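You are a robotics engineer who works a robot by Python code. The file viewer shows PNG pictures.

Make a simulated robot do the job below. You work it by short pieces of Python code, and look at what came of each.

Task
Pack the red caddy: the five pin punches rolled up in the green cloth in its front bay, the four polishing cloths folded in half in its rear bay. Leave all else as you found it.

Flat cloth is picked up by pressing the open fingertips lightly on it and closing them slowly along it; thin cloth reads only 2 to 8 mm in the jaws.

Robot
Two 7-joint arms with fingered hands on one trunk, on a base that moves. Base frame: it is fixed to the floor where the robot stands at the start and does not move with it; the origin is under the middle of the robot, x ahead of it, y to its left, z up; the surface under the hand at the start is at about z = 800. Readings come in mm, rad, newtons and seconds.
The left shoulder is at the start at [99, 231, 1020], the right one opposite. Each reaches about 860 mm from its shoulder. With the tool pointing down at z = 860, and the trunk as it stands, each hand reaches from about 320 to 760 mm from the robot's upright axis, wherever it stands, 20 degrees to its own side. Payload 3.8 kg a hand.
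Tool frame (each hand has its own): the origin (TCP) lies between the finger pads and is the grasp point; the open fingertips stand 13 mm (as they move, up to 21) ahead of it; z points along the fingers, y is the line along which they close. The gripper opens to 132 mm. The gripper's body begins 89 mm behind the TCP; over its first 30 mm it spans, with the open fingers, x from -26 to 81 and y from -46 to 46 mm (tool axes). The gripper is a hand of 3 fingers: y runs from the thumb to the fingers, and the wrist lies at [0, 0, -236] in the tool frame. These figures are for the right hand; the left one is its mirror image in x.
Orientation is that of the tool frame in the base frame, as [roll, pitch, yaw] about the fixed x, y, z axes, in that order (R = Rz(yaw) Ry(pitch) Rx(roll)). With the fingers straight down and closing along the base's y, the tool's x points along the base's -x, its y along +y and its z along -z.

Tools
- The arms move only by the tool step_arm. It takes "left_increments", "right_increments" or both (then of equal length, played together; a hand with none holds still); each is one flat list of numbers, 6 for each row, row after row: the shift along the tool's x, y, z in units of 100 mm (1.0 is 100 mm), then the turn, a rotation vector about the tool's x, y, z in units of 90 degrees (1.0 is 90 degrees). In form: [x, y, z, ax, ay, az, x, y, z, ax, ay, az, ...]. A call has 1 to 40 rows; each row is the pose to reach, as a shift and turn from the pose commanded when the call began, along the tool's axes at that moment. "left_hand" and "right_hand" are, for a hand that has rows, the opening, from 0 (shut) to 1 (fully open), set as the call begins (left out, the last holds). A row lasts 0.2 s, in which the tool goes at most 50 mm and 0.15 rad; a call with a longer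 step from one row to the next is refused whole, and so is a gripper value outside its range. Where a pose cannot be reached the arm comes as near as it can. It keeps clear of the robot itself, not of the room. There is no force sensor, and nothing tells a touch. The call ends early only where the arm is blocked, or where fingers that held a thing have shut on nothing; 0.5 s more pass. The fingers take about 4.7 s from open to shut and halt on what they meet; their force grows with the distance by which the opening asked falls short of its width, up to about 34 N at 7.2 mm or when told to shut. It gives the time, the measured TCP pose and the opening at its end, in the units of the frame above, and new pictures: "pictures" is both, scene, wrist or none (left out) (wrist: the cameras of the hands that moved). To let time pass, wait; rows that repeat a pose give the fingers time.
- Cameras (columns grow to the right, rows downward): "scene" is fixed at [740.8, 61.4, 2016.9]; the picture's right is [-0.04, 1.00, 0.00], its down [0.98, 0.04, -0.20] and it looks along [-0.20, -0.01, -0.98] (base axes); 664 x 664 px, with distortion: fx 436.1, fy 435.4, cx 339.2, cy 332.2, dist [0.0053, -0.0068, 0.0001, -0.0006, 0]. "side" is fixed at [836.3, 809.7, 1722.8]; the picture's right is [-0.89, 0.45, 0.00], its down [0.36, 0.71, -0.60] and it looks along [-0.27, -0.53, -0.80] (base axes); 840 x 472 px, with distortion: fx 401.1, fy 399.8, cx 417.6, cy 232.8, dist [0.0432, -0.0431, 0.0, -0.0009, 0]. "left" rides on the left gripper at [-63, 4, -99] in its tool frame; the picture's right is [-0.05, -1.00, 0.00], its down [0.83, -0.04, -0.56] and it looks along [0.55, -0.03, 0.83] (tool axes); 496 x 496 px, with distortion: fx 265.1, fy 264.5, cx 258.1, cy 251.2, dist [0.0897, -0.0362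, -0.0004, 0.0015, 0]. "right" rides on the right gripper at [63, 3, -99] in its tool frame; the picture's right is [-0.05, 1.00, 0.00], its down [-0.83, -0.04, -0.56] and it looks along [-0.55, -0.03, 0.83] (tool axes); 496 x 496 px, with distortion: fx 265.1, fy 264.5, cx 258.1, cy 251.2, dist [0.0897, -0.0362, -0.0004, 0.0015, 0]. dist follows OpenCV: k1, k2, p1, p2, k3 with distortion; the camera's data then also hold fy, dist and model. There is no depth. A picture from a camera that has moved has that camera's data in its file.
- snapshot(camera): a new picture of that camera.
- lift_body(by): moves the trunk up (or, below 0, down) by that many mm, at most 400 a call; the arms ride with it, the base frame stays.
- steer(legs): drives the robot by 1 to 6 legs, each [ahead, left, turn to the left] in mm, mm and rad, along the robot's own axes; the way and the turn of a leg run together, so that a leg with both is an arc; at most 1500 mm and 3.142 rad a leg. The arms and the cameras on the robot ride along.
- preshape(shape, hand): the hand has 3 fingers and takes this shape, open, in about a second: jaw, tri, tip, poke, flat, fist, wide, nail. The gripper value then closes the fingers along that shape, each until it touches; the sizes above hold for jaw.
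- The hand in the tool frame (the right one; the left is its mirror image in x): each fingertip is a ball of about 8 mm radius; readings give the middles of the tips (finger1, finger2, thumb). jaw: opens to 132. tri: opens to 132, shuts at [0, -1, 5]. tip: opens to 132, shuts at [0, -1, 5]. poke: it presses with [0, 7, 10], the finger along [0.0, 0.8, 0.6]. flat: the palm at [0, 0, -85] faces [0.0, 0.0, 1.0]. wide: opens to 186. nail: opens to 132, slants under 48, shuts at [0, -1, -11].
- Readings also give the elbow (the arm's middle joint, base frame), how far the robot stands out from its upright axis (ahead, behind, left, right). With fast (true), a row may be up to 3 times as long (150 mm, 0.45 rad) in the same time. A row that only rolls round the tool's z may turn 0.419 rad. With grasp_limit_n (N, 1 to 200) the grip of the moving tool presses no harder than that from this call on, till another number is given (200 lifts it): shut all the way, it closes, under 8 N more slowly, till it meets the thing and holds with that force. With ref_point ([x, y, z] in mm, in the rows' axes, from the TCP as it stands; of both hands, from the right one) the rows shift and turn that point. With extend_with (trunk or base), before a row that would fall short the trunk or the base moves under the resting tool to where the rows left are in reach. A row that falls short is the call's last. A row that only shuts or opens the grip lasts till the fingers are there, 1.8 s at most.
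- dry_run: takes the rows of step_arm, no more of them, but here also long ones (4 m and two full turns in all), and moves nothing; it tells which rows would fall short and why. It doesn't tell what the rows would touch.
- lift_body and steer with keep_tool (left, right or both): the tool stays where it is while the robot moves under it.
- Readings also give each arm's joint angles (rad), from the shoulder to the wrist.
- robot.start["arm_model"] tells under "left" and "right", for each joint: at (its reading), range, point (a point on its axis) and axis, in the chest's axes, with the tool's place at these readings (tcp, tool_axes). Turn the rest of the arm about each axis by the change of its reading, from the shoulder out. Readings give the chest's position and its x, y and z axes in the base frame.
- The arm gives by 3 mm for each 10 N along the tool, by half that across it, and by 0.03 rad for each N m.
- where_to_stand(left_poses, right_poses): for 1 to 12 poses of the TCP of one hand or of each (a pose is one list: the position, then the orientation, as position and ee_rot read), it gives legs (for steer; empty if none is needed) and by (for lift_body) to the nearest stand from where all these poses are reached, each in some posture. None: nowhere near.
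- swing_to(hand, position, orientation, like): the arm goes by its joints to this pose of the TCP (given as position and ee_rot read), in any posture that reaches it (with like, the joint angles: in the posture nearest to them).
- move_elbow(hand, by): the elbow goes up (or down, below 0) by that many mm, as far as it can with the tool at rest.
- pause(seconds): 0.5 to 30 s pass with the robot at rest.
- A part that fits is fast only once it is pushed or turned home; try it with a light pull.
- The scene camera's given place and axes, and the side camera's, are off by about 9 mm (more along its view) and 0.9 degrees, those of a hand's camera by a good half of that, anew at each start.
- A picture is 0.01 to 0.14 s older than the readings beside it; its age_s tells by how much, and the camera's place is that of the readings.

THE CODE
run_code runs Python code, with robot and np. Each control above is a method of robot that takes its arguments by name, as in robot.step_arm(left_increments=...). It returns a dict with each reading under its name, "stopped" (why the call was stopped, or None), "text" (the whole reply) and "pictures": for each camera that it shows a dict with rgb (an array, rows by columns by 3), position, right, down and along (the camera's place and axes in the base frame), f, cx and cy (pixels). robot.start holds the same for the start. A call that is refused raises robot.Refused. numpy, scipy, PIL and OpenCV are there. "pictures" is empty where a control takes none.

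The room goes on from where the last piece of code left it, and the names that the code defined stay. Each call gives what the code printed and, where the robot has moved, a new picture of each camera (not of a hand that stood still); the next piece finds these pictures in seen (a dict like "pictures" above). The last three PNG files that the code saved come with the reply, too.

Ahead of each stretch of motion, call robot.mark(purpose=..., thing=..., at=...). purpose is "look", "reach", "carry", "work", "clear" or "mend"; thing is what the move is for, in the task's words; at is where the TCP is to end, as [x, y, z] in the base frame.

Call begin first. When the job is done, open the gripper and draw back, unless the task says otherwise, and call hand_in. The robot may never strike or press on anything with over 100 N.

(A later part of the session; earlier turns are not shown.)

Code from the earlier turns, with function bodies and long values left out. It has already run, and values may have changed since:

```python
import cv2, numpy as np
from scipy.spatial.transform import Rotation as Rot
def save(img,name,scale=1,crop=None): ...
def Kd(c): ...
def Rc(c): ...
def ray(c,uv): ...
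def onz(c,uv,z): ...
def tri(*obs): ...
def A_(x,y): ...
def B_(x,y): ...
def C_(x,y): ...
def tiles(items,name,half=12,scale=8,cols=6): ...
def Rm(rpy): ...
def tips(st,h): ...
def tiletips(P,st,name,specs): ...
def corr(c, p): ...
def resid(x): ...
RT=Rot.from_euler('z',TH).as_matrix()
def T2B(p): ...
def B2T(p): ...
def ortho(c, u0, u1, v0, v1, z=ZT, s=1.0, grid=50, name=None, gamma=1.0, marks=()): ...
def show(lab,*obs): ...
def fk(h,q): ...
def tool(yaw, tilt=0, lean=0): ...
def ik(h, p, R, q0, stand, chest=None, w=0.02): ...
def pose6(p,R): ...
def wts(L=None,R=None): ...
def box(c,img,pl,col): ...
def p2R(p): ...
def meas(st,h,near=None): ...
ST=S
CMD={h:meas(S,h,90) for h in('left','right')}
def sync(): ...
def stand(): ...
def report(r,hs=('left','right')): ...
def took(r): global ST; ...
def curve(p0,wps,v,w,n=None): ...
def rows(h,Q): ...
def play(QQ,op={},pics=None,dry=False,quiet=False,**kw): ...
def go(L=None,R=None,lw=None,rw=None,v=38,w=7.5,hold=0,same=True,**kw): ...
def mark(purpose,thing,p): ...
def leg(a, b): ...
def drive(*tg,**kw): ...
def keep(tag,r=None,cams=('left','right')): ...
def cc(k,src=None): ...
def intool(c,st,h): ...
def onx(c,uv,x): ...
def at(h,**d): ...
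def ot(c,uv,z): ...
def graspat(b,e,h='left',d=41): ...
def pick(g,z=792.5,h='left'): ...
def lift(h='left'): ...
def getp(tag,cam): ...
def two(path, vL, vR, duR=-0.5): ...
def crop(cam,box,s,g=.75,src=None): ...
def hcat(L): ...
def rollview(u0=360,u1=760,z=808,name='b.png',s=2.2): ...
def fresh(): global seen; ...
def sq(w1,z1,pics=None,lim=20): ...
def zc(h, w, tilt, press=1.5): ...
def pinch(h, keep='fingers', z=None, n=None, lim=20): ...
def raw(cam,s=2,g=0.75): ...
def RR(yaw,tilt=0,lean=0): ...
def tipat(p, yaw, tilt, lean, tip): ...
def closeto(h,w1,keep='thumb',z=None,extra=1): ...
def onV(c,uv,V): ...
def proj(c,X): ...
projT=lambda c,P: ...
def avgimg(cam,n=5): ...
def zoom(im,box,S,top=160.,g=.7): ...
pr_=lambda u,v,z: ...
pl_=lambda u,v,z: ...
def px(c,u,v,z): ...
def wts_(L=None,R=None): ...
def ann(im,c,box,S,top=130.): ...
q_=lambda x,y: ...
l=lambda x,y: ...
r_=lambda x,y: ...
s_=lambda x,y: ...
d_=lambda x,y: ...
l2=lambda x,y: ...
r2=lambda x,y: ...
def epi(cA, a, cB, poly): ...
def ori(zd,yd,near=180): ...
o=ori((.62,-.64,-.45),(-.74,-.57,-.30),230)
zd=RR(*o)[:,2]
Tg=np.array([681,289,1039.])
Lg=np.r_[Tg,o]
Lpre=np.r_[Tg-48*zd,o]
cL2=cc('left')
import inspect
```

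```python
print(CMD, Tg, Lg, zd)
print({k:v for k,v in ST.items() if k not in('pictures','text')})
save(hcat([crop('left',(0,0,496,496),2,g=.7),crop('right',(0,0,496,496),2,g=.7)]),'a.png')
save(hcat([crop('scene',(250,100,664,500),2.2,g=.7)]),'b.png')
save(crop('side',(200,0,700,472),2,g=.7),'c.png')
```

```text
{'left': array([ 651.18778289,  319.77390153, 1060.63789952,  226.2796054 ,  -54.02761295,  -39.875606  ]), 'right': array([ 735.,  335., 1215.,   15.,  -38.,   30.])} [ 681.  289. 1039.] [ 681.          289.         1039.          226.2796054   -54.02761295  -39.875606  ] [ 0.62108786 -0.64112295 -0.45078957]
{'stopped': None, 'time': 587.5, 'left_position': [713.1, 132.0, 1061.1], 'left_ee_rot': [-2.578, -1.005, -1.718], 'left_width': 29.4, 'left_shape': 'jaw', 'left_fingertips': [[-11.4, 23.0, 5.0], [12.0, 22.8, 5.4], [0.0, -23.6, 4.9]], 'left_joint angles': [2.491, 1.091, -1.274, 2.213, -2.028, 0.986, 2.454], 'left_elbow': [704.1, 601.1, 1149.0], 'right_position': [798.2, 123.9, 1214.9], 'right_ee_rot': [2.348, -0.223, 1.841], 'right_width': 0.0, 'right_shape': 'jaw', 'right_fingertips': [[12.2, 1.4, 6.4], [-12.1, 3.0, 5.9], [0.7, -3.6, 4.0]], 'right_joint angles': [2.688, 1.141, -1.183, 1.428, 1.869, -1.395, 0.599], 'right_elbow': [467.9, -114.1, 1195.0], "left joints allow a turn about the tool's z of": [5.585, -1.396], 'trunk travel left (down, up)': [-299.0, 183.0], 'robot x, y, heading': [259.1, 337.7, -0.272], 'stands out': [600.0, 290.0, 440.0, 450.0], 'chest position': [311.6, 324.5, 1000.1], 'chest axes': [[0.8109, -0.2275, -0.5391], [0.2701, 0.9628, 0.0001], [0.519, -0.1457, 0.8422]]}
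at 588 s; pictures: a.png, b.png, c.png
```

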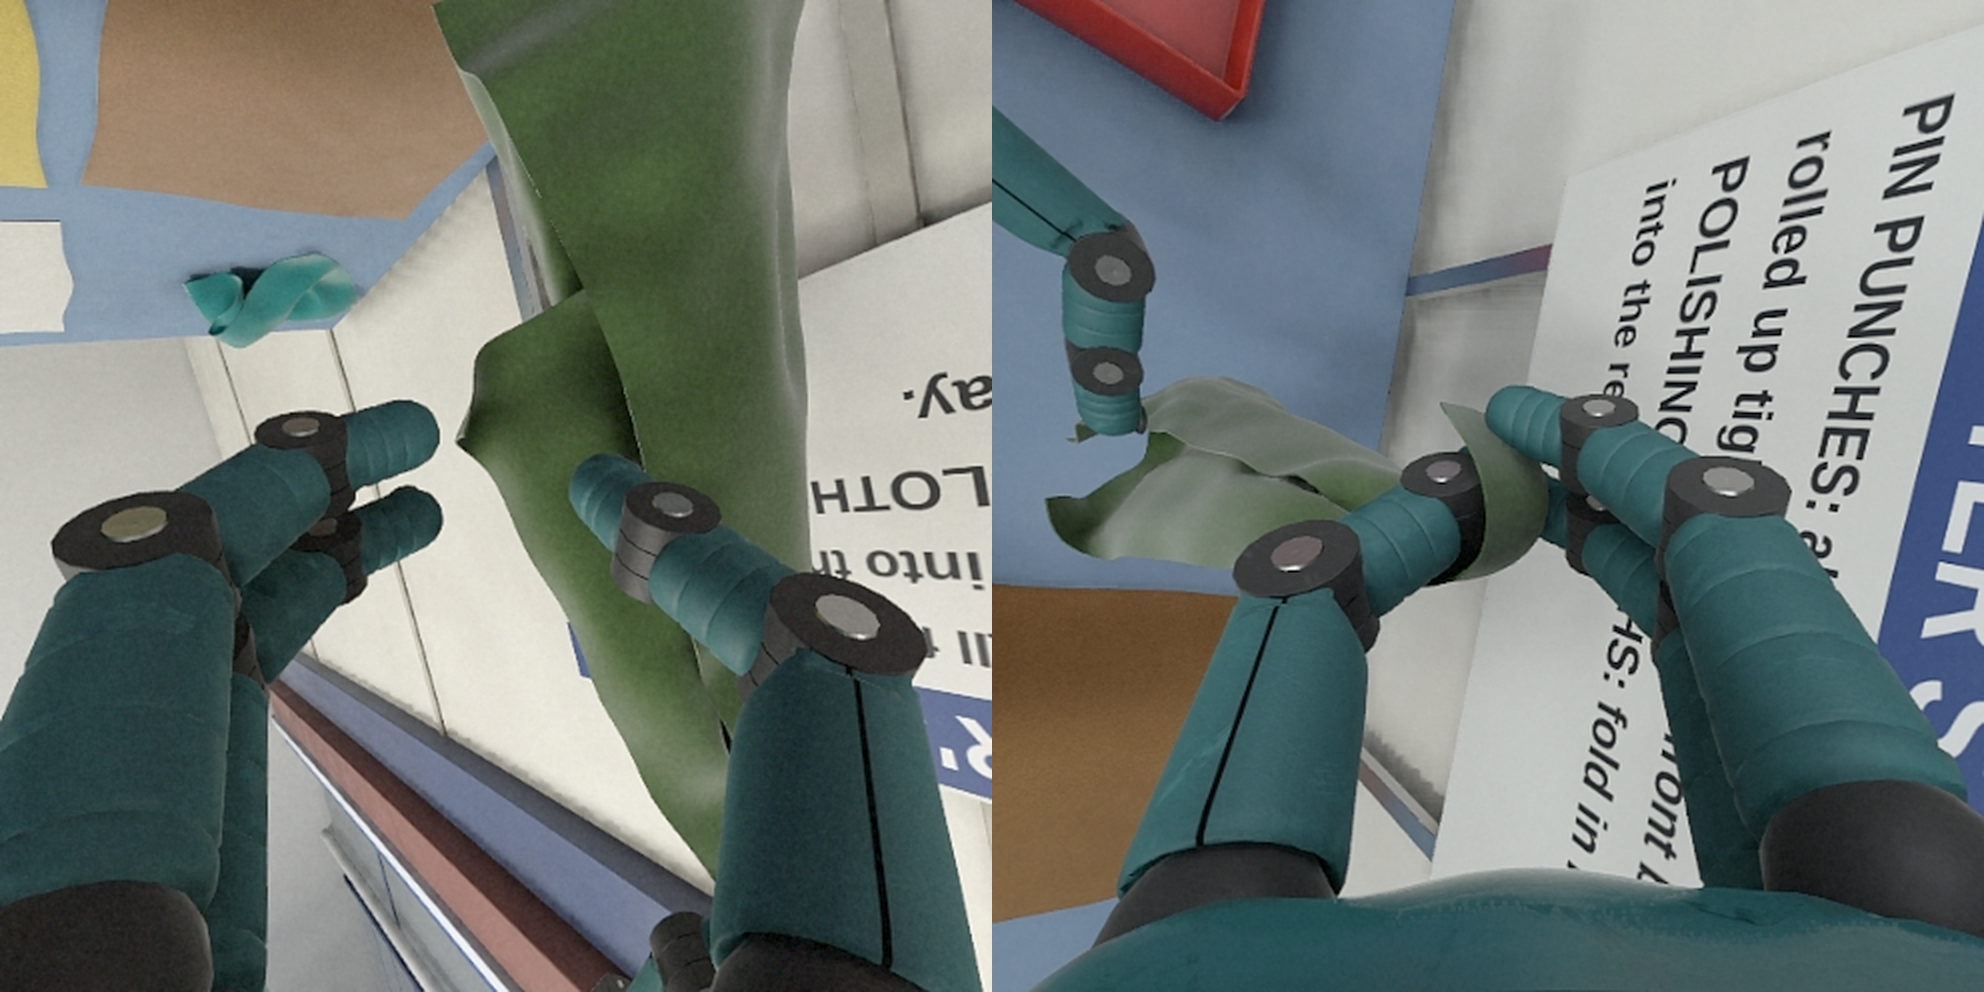

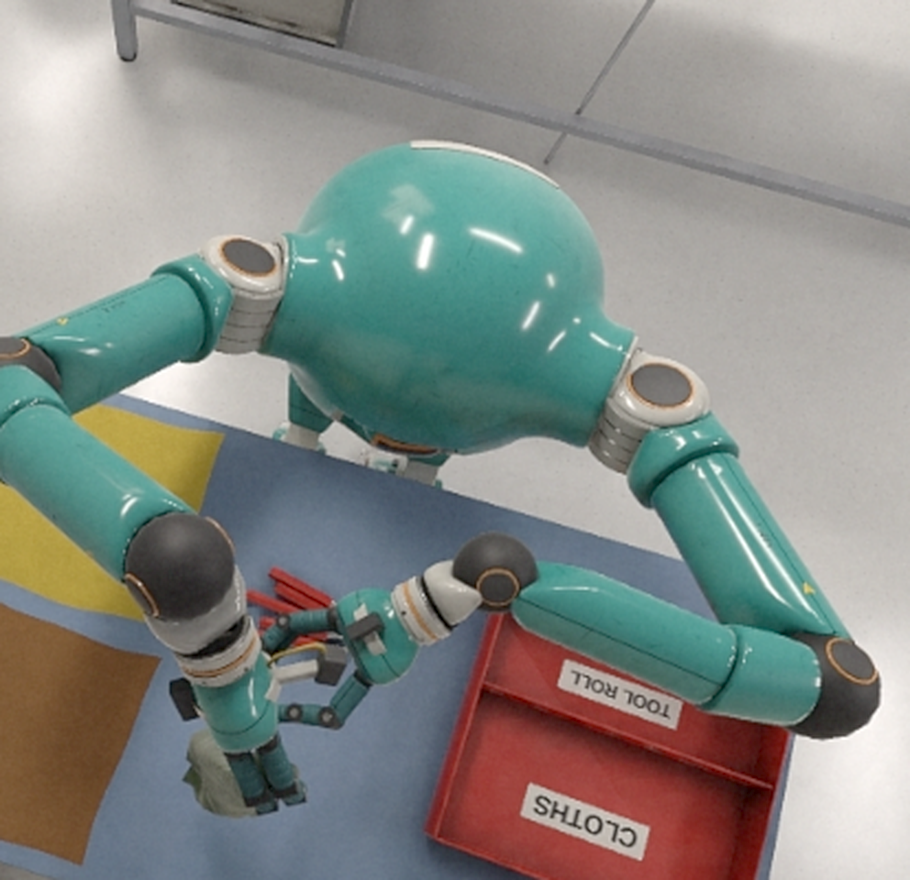

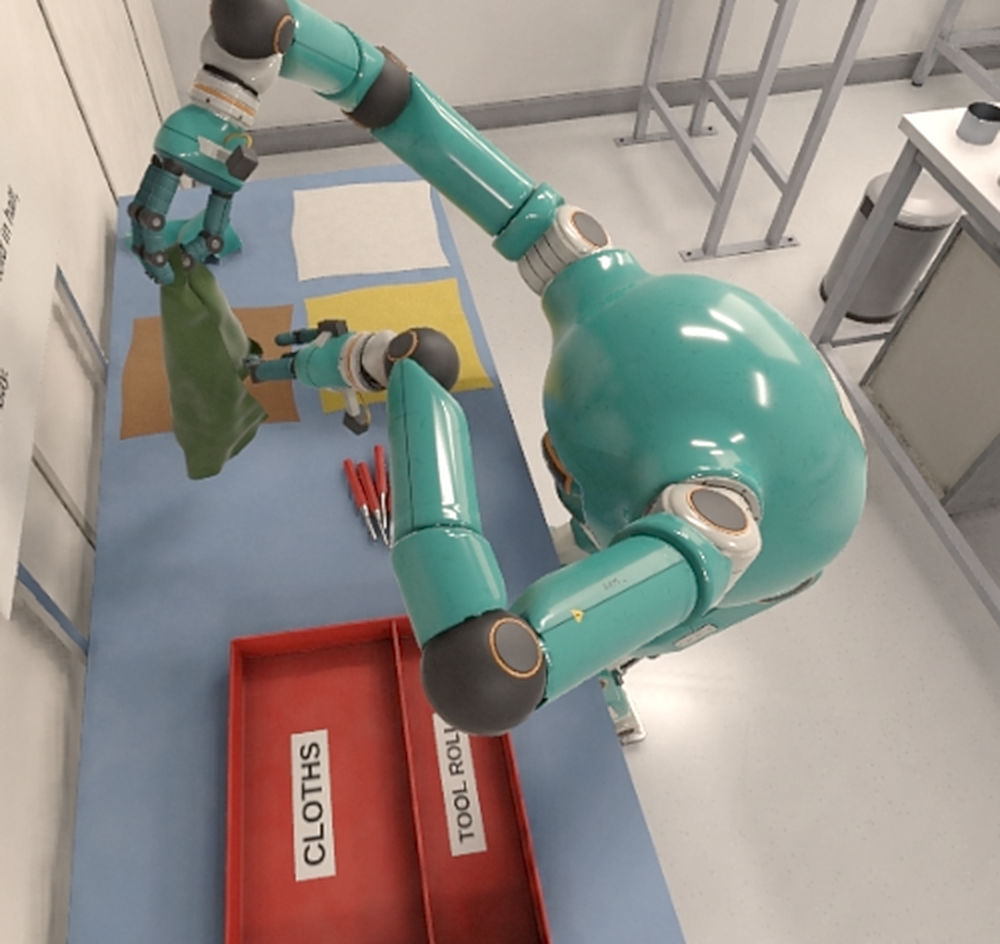

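```python
cL,cR=cc('left'),cc('right')
imL,imR=avgimg('left',3),avgimg('right',3)
save(hcat([zoom(imL,(180,100,380,330),4,top=180),zoom(imR,(0,160,200,330),4,top=200)]),'a.png')
P=meas(ST,'left',226); RL=RR(*P[3:])
def intool(X): return (RL.T@(np.array(X)-P[:3])).round(1)
X,res=tri((cL,(229,220.5)),(cR,(27,249))); X=B2T(X); print(X,res,intool(X))
for a in [(240,176),(291,146),(250,250),(270,295)]:
    for poly in ([(27,249),(45,248),(65,240),(78,228),(80,215)],[(27,249),(32,268),(48,278),(75,280),(110,282)]):
        X,e=epi(cL,a,cR,poly); print(a,X,e,intool(X))
```

```text
[ 666.28795207  292.1627713  1045.5       ] [5.8 5.8] [ 2.4  7.7 34. ]
(240, 176) [ 674.  292. 1023.] 0.0 [-16.    8.2  49.1]
(240, 176) [ 692.  267. 1018.] 0.0 [-5.7  9.4 78.5]
(291, 146) [ 702.  308. 1014.] 0.0 [-30.2 -20.   60.3]
(291, 146) [745. 262. 999.] 3.8 [-15.5 -23.9 123.2]
(250, 250) [ 668.  297. 1064.] 2.3 [15.5 -1.6 23.6]
(250, 250) [ 673.  285. 1065.] 0.4 [23.1  0.8 33.9]
(270, 295) [ 667.  302. 1090.] 0.3 [ 34.8 -11.1   8. ]
(270, 295) [ 668.  300. 1091.] 0.0 [ 36.7 -11.    9.4]
at 588 s; pictures: a.png
```

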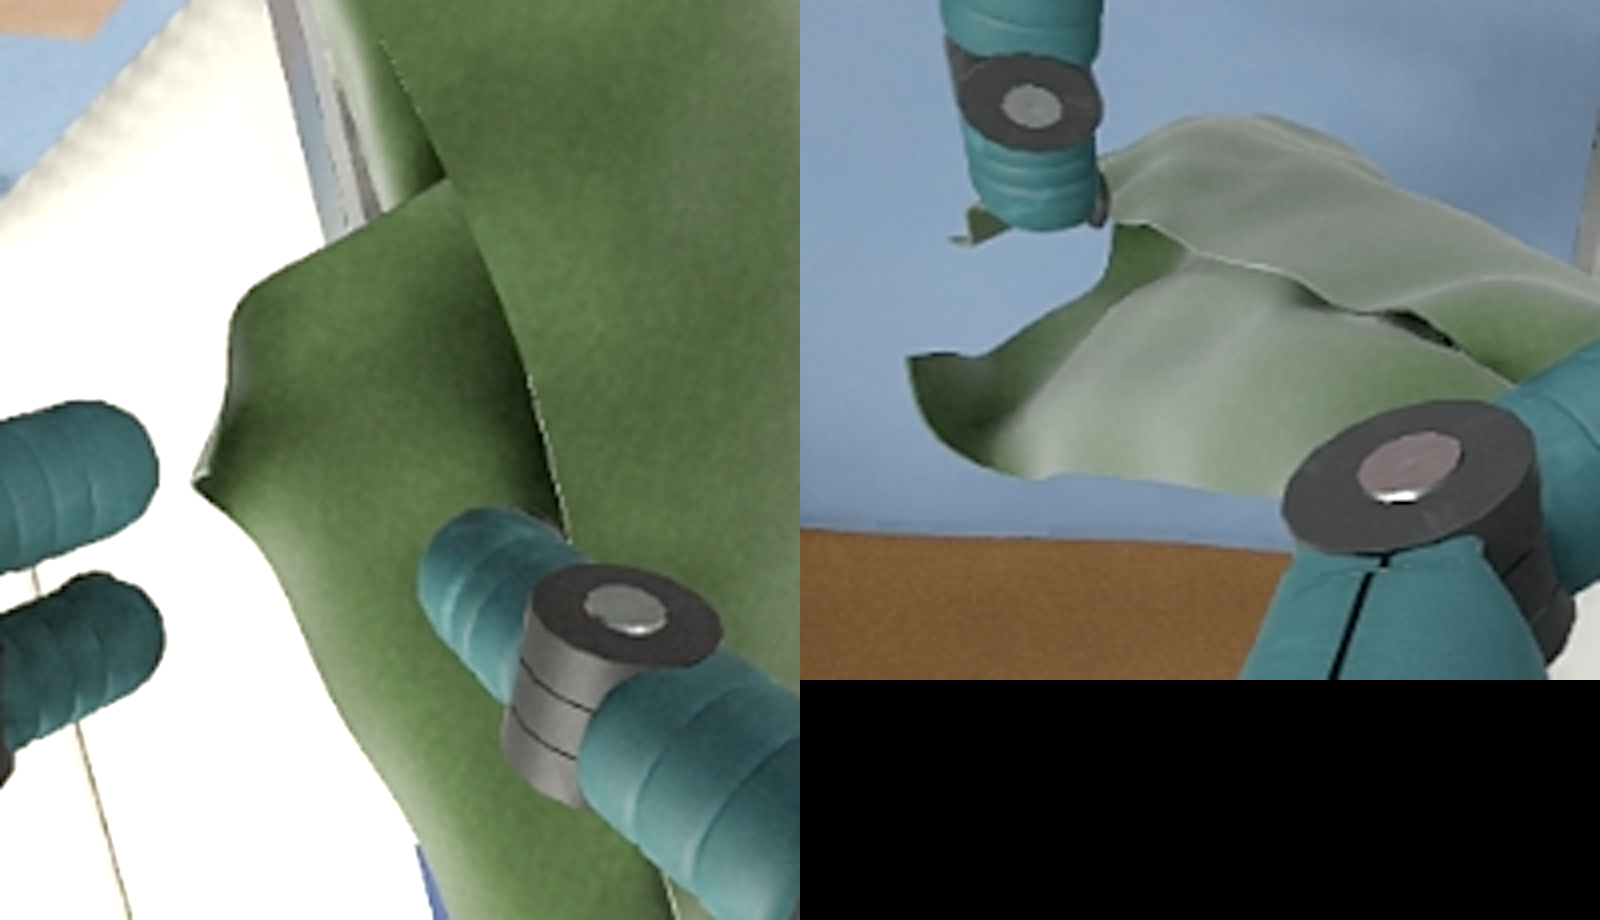

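```python
p0=CMD['left'].copy()
def toolmove(h,d): 
    p=CMD[h].copy(); p[:3]+=RR(*p[3:])@np.array(d,float); return p
a=toolmove('left',(1,7,20)); b=toolmove('left',(2,8,53))
mark('reach','green cloth',b)
r=go(L=[a,b],lw=35,v=14)
fresh()
save(hcat([crop('left',(100,80,420,400),3,g=.7),crop('right',(0,100,320,420),3,g=.7)]),'a.png')
```

```text
t 589.3 stopped None
  left [ 677.6  280.3 1037.1  226.2  -53.8  -39.9] off [-0.4 -0.   1.  -0.1  0.2 -0. ] w 34.4 tips [[-12.3, 25.6, 5.4], [11.9, 24.9, 4.9], [-0.2, -27.1, 4.2]]
at 590 s; pictures: scene, left, side, a.png
```

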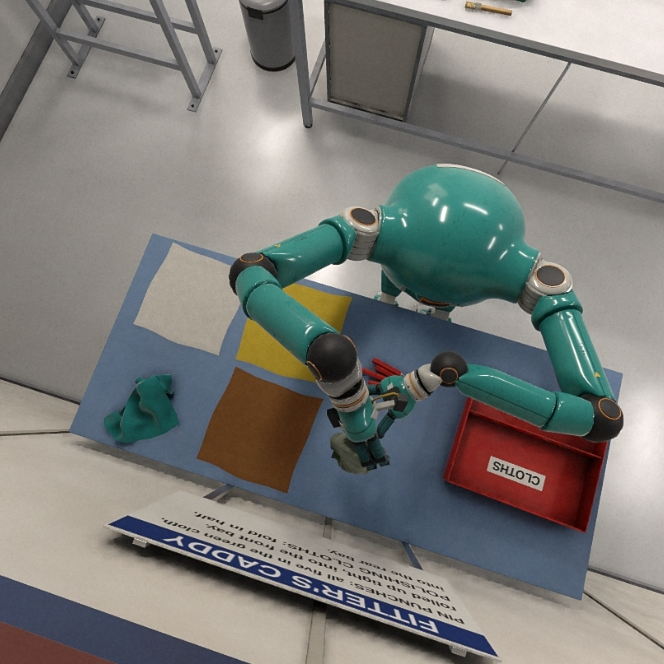

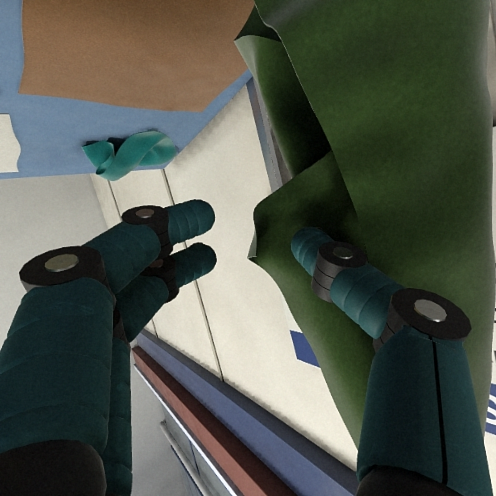

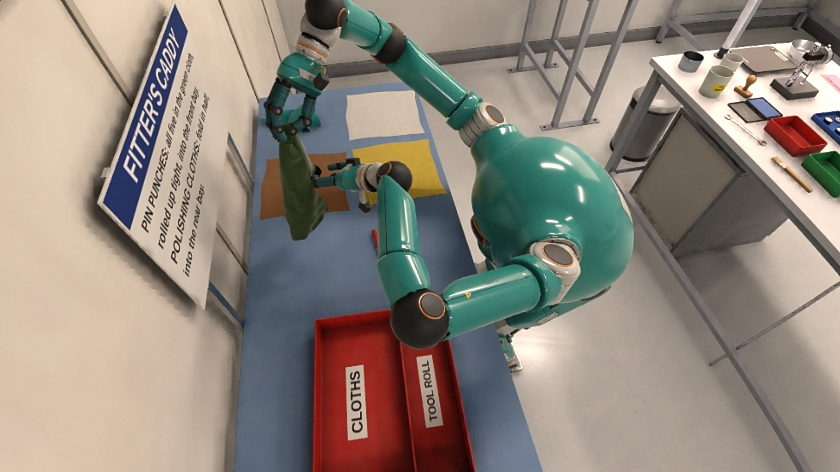

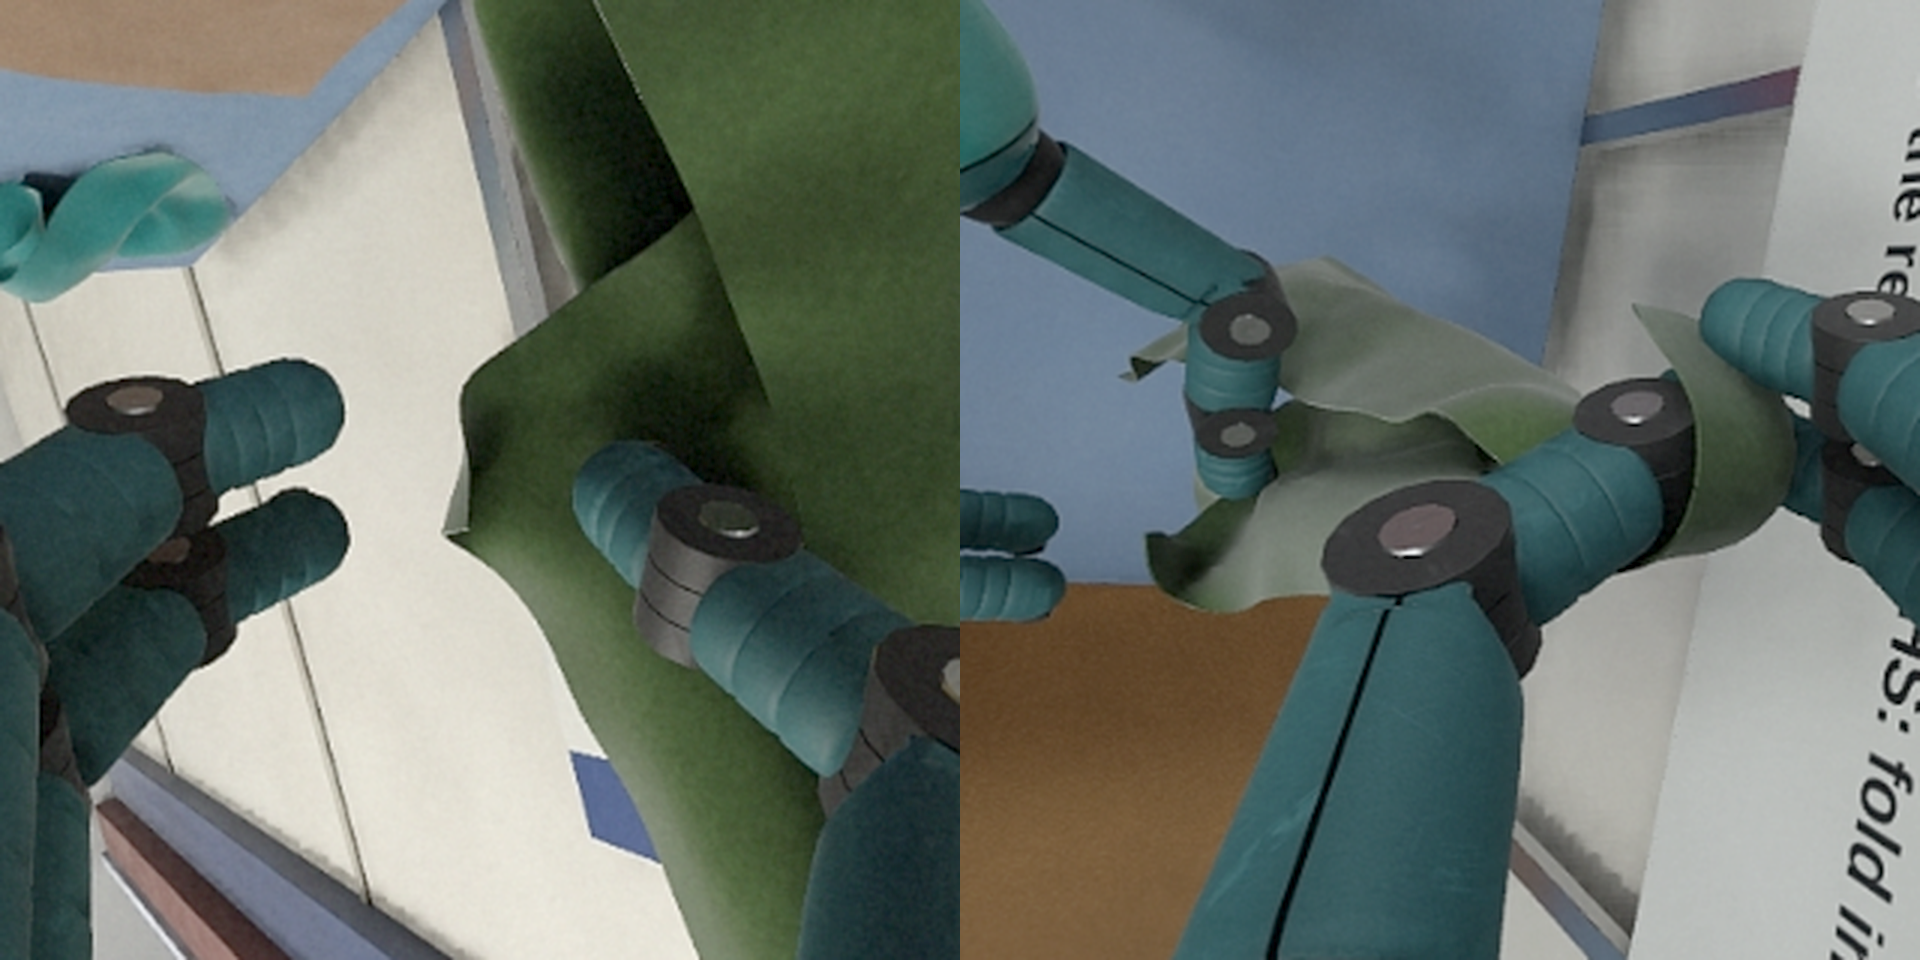

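```python
def rotz(p,ang,about=None):
    p=np.array(p,float); Rz=Rot.from_euler('z',ang,degrees=True).as_matrix(); R=Rz@RR(*p[3:])
    c=p[:3] if about is None else np.array(about,float)
    return np.r_[c+Rz@(p[:3]-c),ori(R[:,2],R[:,1],p[3]+ang)]
for ang in (15,25,35):
    q=rotz(CMD['left'],ang); print(ang,q.round(1)); go(L=[q],dry=True)
for y in (-5,-25):
    go(R=[at('right',yaw=y)],dry=True)
for ang in (-20,-35):
    q=rotz(CMD['right'],ang); print(ang,q.round(1)); go(R=[q],dry=True)
print(ST['right_joint angles'],[j['range'] for j in robot.start['arm_model']['right']['joints']] if 'joints' in robot.start['arm_model']['right'] else robot.start['arm_model']['right'].keys())
cL,cR=cc('left'),cc('right')
P=meas(ST,'left',226); RL=RR(*P[3:])
X,res=tri((cL,(100+446/3,80+533/3)),(cR,((1148-960)/3,100+535/3))); X=B2T(X); print(X,res,intool(X))
```

```text
15 [ 678.   280.3 1036.1  236.1  -59.5  -27.3]
5 rows: every row is in reach
left fingertips at the last pose, as now bent (base frame): [[710.0, 77.0, 1017.0], [712.0, 64.0, 1038.0], [751.0, 99.0, 1043.0]]
25 [ 678.   280.3 1036.1  241.5  -61.6  -18.6]
6 rows: every row is in reach
left fingertips at the last pose, as now bent (base frame): [[713.0, 74.0, 1017.0], [716.0, 61.0, 1038.0], [749.0, 103.0, 1043.0]]
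35 [ 678.   280.3 1036.1  246.3  -62.8   -9.7]
7 rows: every row is in reach
left fingertips at the last pose, as now bent (base frame): [[715.0, 71.0, 1017.0], [721.0, 60.0, 1038.0], [746.0, 107.0, 1043.0]]
5 rows: every row is in reach
right fingertips at the last pose, as now bent (base frame): [[802.0, 137.0, 1217.0], [804.0, 115.0, 1207.0], [797.0, 127.0, 1210.0]]
8 rows: every row is in reach
right fingertips at the last pose, as now bent (base frame): [[805.0, 135.0, 1219.0], [801.0, 116.0, 1205.0], [797.0, 128.0, 1211.0]]
-20 [ 735.   335.  1215.    -1.3  -44.6   16.7]
5 rows: every row is in reach
right fingertips at the last pose, as now bent (base frame): [[804.0, 136.0, 1214.0], [803.0, 113.0, 1210.0], [798.0, 126.0, 1210.0]]
-35 [ 735.   335.  1215.   -12.   -46.7    6. ]
7 rows: every row is in reach
right fingertips at the last pose, as now bent (base frame): [[807.0, 134.0, 1214.0], [800.0, 112.0, 1210.0], [798.0, 125.0, 1210.0]]
[2.684, 1.143, -1.183, 1.433, 1.869, -1.389, 0.6] dict_keys(['at', 'range', 'point', 'axis', 'slides', 'tcp', 'tool_axes'])
[ 689.29021985  269.73632091 1042.4       ] [6.6 6.6] [10.9 -4.8 11.6]
at 591 s; pictures: scene, side
```

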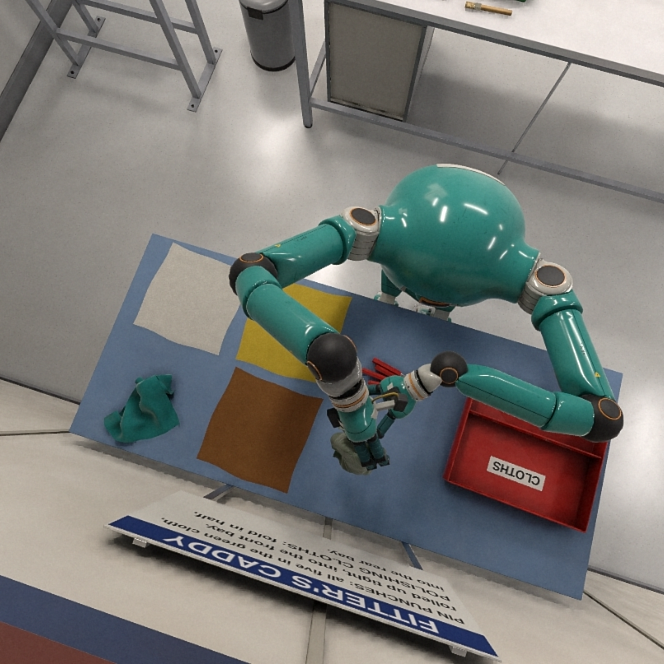

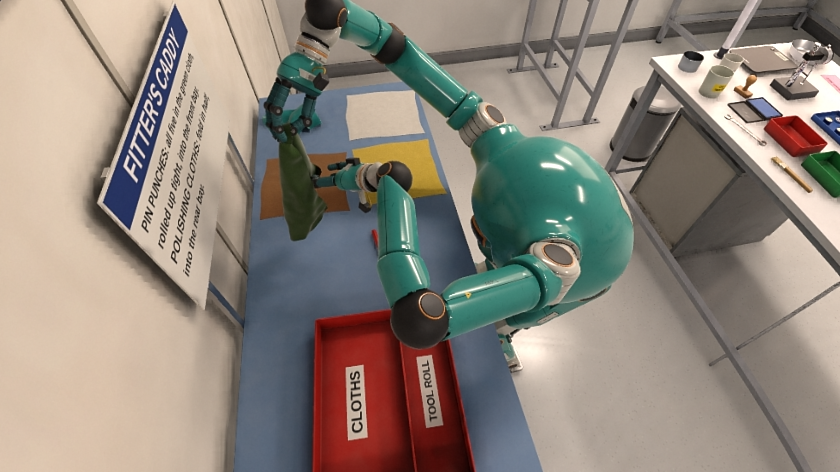

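```python
p=CMD['left'].copy(); th=p[:3]+RR(*p[3:])@np.array([0,-27,4.5]); print(th)
W=[]
for ang,wd,dv in((6,44,0),(18,52,0),(35,54,3)):
    q=rotz(p,ang); q[:3]=th+np.array([1,dv,0])-RR(*q[3:])@np.array([0,-(wd/2+9.5),4.5]); W.append(q)
print(np.round(W,1))
mark('reach','green cloth',W[-1])
r=go(L=W,lw=54,v=10,w=5)
fresh()
save(hcat([crop('left',(100,80,420,400),3,g=.7),crop('right',(0,100,320,420),3,g=.7)]),'a.png')
```

```text
[ 701.87048555  292.38675072 1041.86404479]
[[ 677.1  275.  1034.8  230.6  -56.6  -34.9]
 [ 679.   267.  1033.7  237.8  -60.3  -24.7]
 [ 687.2  263.2 1033.4  246.3  -62.8   -9.7]]
t 593.1 stopped None
  left [ 687.   263.3 1034.1  246.3  -62.6   -9.8] off [-0.1  0.1  0.7  0.   0.2 -0. ] w 53.3 tips [[-12.1, 35.1, 5.5], [11.9, 34.0, 4.9], [0.2, -36.4, 3.5]]
at 593 s; pictures: scene, left, side, a.png
```

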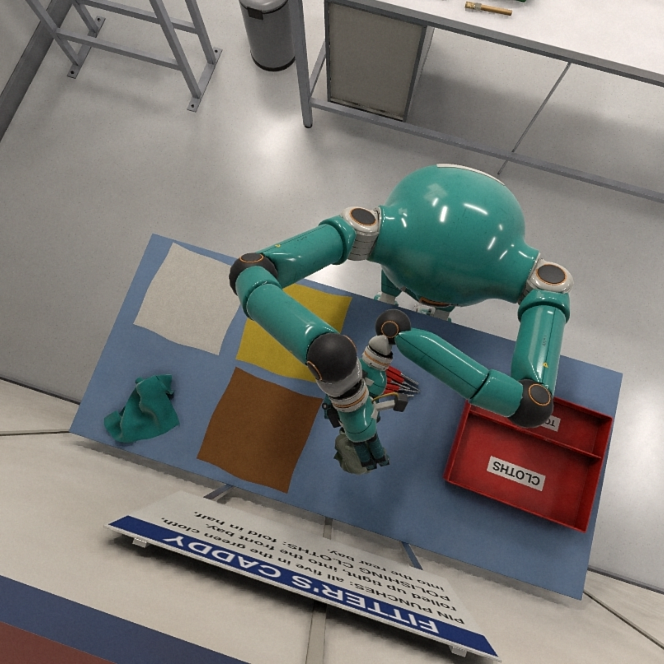

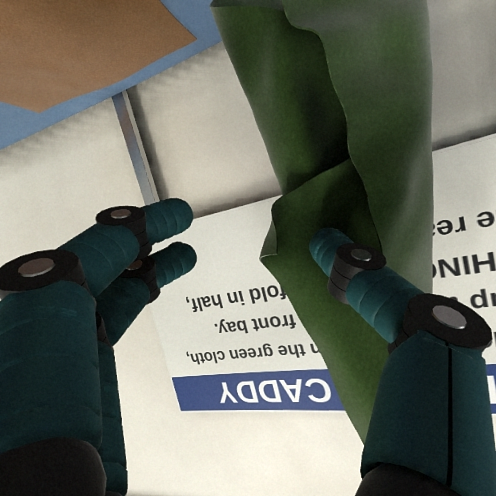

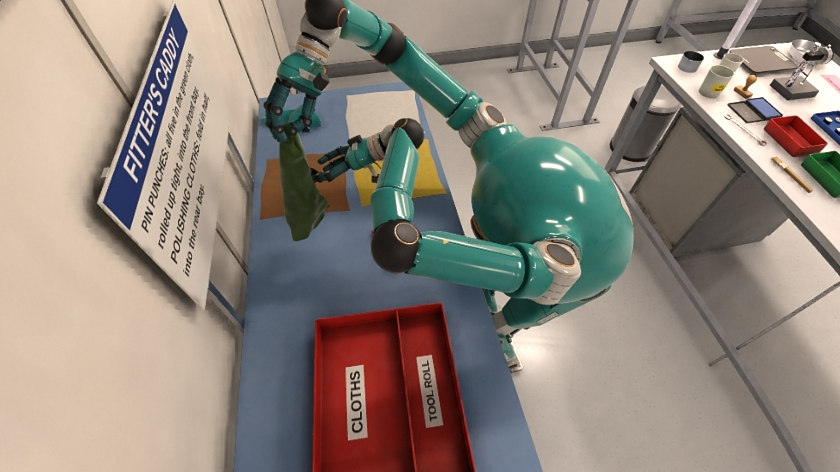

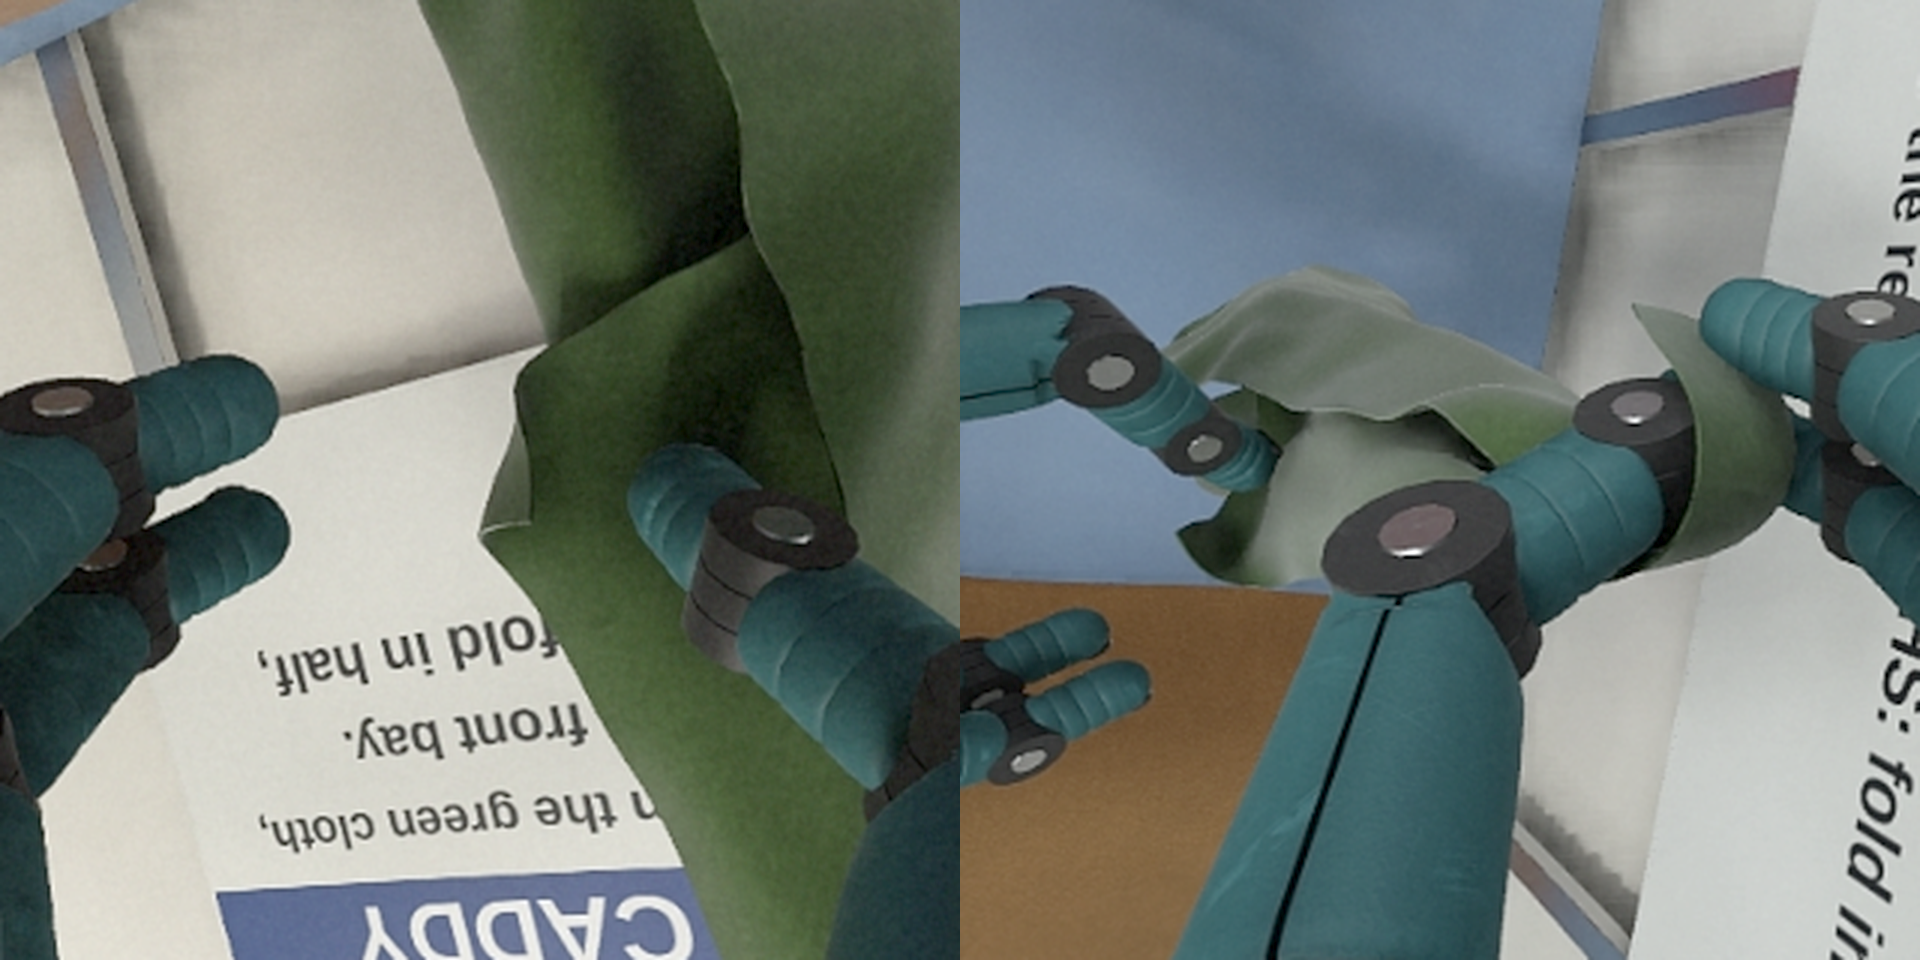

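```python
p=CMD['left'].copy(); th=p[:3]+RR(*p[3:])@np.array([0,-36.4,4.]); print(th)
W=[]
n=11
for i in range(1,n+1):
    ang=min(20,i*5.); wd=max(0,53-5.6*i); q=rotz(p,ang)
    q[:3]=th+np.array([2,-2,0])*i/n-RR(*q[3:])@np.array([0,-(wd/2+9.5-(3 if wd==0 else 0)),4.]); W.append(q)
W.append(W[-1]); W=np.array(W)
r=play({'left':W},dry=True)
if 'every row is in reach' in r['text']:
    mark('reach','green cloth',W[-1])
    r=play({'left':W},{'left':0},grasp_limit_n=18)
    fresh()
    save(hcat([crop('left',(100,80,420,400),3,g=.7),crop('right',(0,100,320,420),3,g=.7)]),'a.png')
```

```text
[ 702.40007659  295.38099061 1042.06072277]
12 rows: every row is in reach
left fingertips at the last pose, as now bent (base frame): [[742.0, 59.0, 1020.0], [752.0, 50.0, 1041.0], [764.0, 120.0, 1051.0]]
t 596.3 stopped None
  left [ 700.1  286.5 1042.4  255.2  -62.8    8.1] off [-0.8 -0.1  0.4 -0.2  0.2 -0. ] w 0.0 tips [[-11.7, 4.9, 6.2], [11.8, 5.1, 6.6], [0.8, -2.4, 4.8]]
at 597 s; pictures: scene, left, side, a.png
```

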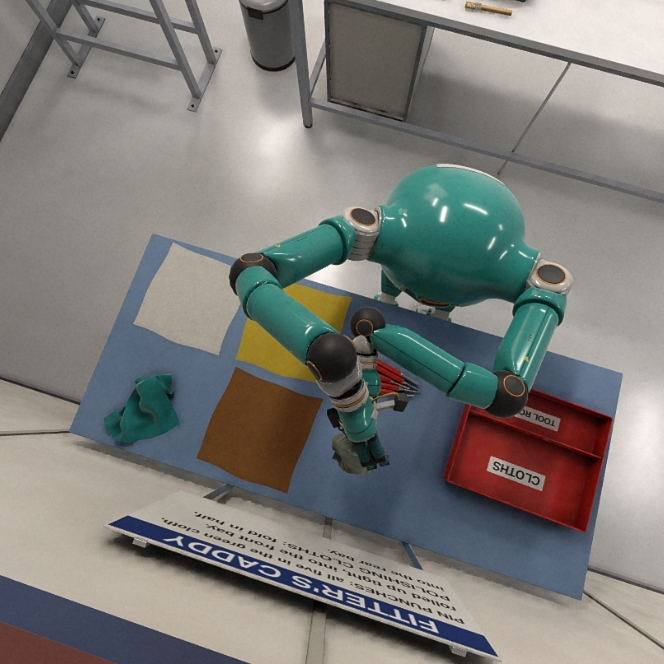

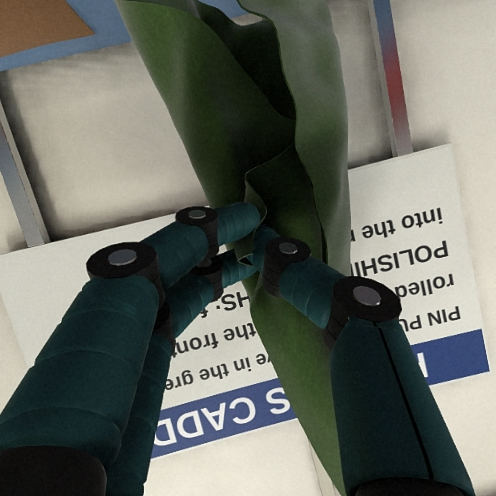

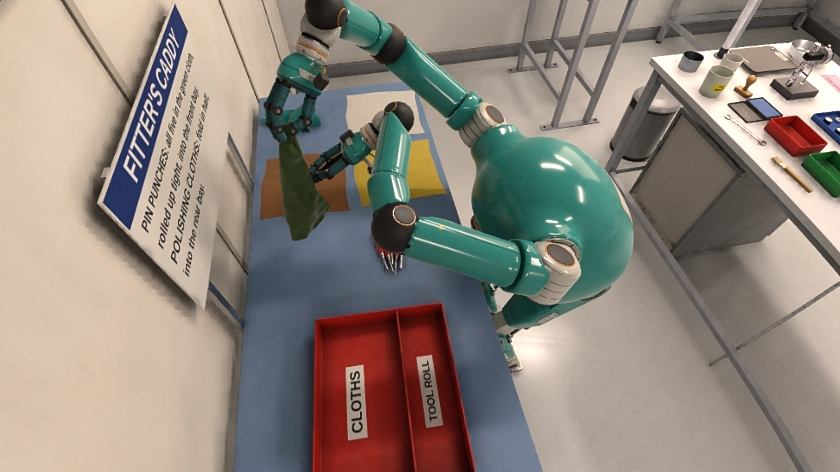

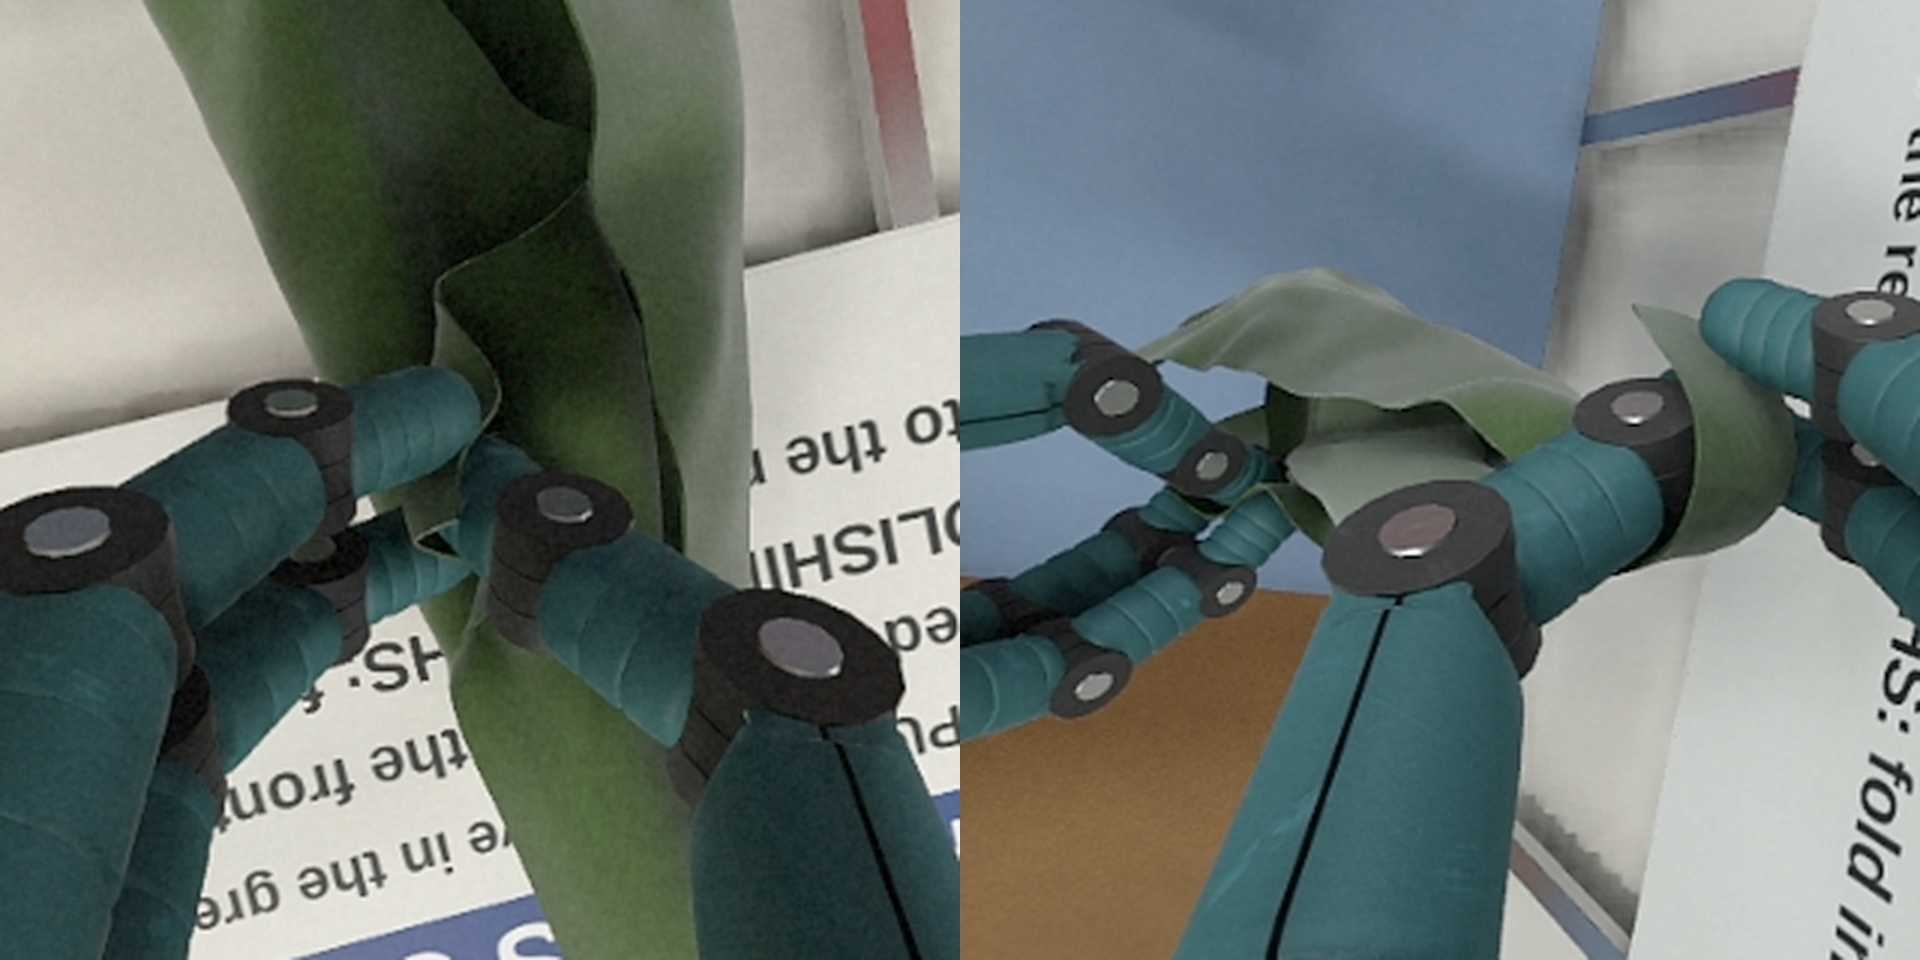

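```python
def chest():
    U,V,_=stand(); c=B2T(ST['chest position'])-np.r_[U,V,0]; A=RT.T@np.array(ST['chest axes']).T
    return c,A
ch=chest(); S_=stand()[:2]
q0=np.array(ST['right_joint angles'])
print(ik('right',CMD['right'][:3],RR(*CMD['right'][3:]),q0,S_,ch))
for pos,t,l in [((650,310,1120),-25,0),((650,310,1120),-25,25),((650,310,1120),0,25),((650,310,1120),-45,0),((880,310,815),-25,0),((880,310,815),-25,20),((880,310,815),-40,0)]:
    q=q0.copy()
    out=[]
    for y in (15,-30,-75,-100,-120,-140,-160,-180):
        q,e=ik('right',pos,RR(y,t,l),q,S_,ch); out.append((y,round(e,1),round(q[6],2)))
    print(pos,t,l,out,q.round(2))
```

```text
(array([ 2.68722991,  1.14371284, -1.18345797,  1.43367561,  1.86557623, -1.39022075,  0.60518301]), np.float64(4.080189640985573e-06))
(650, 310, 1120) -25 0 [(15, np.float64(0.0), np.float64(0.99)), (-30, np.float64(0.0), np.float64(1.77)), (-75, np.float64(0.0), np.float64(2.54)), (-100, np.float64(3.5), np.float64(2.95)), (-120, np.float64(54.2), np.float64(2.95)), (-140, np.float64(103.5), np.float64(2.95)), (-160, np.float64(135.3), np.float64(2.95)), (-180, np.float64(167.9), np.float64(2.95))] [ 2.92  0.46 -2.52  0.29  2.79 -1.96  2.95]
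(650, 310, 1120) -25 25 [(15, np.float64(0.0), np.float64(0.86)), (-30, np.float64(0.0), np.float64(1.63)), (-75, np.float64(0.0), np.float64(2.4)), (-100, np.float64(0.0), np.float64(2.82)), (-120, np.float64(23.1), np.float64(2.95)), (-140, np.float64(65.6), np.float64(2.95)), (-160, np.float64(106.4), np.float64(2.95)), (-180, np.float64(144.5), np.float64(2.95))] [ 2.92  1.43 -2.04  1.62  2.81 -1.02  2.95]
(650, 310, 1120) 0 25 [(15, np.float64(0.0), np.float64(0.82)), (-30, np.float64(0.0), np.float64(1.56)), (-75, np.float64(0.0), np.float64(2.29)), (-100, np.float64(0.0), np.float64(2.7)), (-120, np.float64(6.5), np.float64(2.95)), (-140, np.float64(53.1), np.float64(2.95)), (-160, np.float64(99.6), np.float64(2.95)), (-180, np.float64(151.4), np.float64(2.95))] [ 2.92  0.74 -2.27  0.65  2.81 -1.96  2.95]
(650, 310, 1120) -45 0 [(15, np.float64(0.0), np.float64(1.2)), (-30, np.float64(0.0), np.float64(1.98)), (-75, np.float64(0.0), np.float64(2.77)), (-100, np.float64(34.6), np.float64(2.95)), (-120, np.float64(82.4), np.float64(2.95)), (-140, np.float64(128.7), np.float64(2.95)), (-160, np.float64(171.7), np.float64(2.95)), (-180, np.float64(206.8), np.float64(2.95))] [ 2.92  1.57 -1.95  1.82  2.49 -0.79  2.95]
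(880, 310, 815) -25 0 [(15, np.float64(0.0), np.float64(0.72)), (-30, np.float64(0.0), np.float64(1.5)), (-75, np.float64(0.0), np.float64(2.25)), (-100, np.float64(0.0), np.float64(2.65)), (-120, np.float64(0.0), np.float64(2.91)), (-140, np.float64(0.0), np.float64(2.95)), (-160, np.float64(0.0), np.float64(2.95)), (-180, np.float64(0.0), np.float64(2.95))] [ 1.9  -0.29  0.92  1.22 -0.83 -1.62  2.95]
(880, 310, 815) -25 20 [(15, np.float64(0.0), np.float64(0.47)), (-30, np.float64(0.0), np.float64(1.26)), (-75, np.float64(0.0), np.float64(2.04)), (-100, np.float64(0.0), np.float64(2.48)), (-120, np.float64(0.0), np.float64(2.83)), (-140, np.float64(0.0), np.float64(2.95)), (-160, np.float64(4.3), np.float64(2.95)), (-180, np.float64(52.3), np.float64(2.95))] [ 2.46  0.9  -2.28  1.21  2.81 -0.54  2.95]
(880, 310, 815) -40 0 [(15, np.float64(0.0), np.float64(1.04)), (-30, np.float64(0.0), np.float64(1.75)), (-75, np.float64(0.0), np.float64(2.39)), (-100, np.float64(0.0), np.float64(2.68)), (-120, np.float64(0.0), np.float64(2.9)), (-140, np.float64(0.0), np.float64(2.95)), (-160, np.float64(0.0), np.float64(2.95)), (-180, np.float64(1.1), np.float64(2.95))] [ 1.64 -0.35  0.66  1.5  -0.65 -1.49  2.95]
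at 597 s; pictures: none, as the robot has not moved
```

```python
L=[(668,315,1050,238,-58,0),(632,385,1085,210,-42,-12),(655,465,1122,188,-30,-16),(690,505,1130,180,-25,-15)]
R=[(738,330,1212,-5,-36,29),(738,320,1195,-42,-31,27),(715,315,1155,-78,-27,24),(690,315,1130,-95,-25,22)]
QL=curve(CMD['left'],L,30,7); QR=curve(CMD['right'],R,30,7); n=max(len(QL),len(QR))
QL=curve(CMD['left'],L,30,7,n); QR=curve(CMD['right'],R,30,7,n)
print(n,np.linalg.norm(QL[:,:3]-QR[:,:3],axis=1).round(0))
r=play({'left':QL,'right':QR},dry=True)
```

```text
18 [181. 180. 178. 177. 174. 172. 169. 167. 165. 162. 158. 155. 156. 162. 168. 176. 185. 190.]
18 rows: every row is in reach
left fingertips at the last pose, as now bent (base frame): [[802.0, 310.0, 1121.0], [794.0, 288.0, 1126.0], [804.0, 298.0, 1128.0]]
right fingertips at the last pose, as now bent (base frame): [[762.0, 114.0, 1129.0], [741.0, 120.0, 1119.0], [752.0, 122.0, 1128.0]]
at 597 s; pictures: scene, side
```

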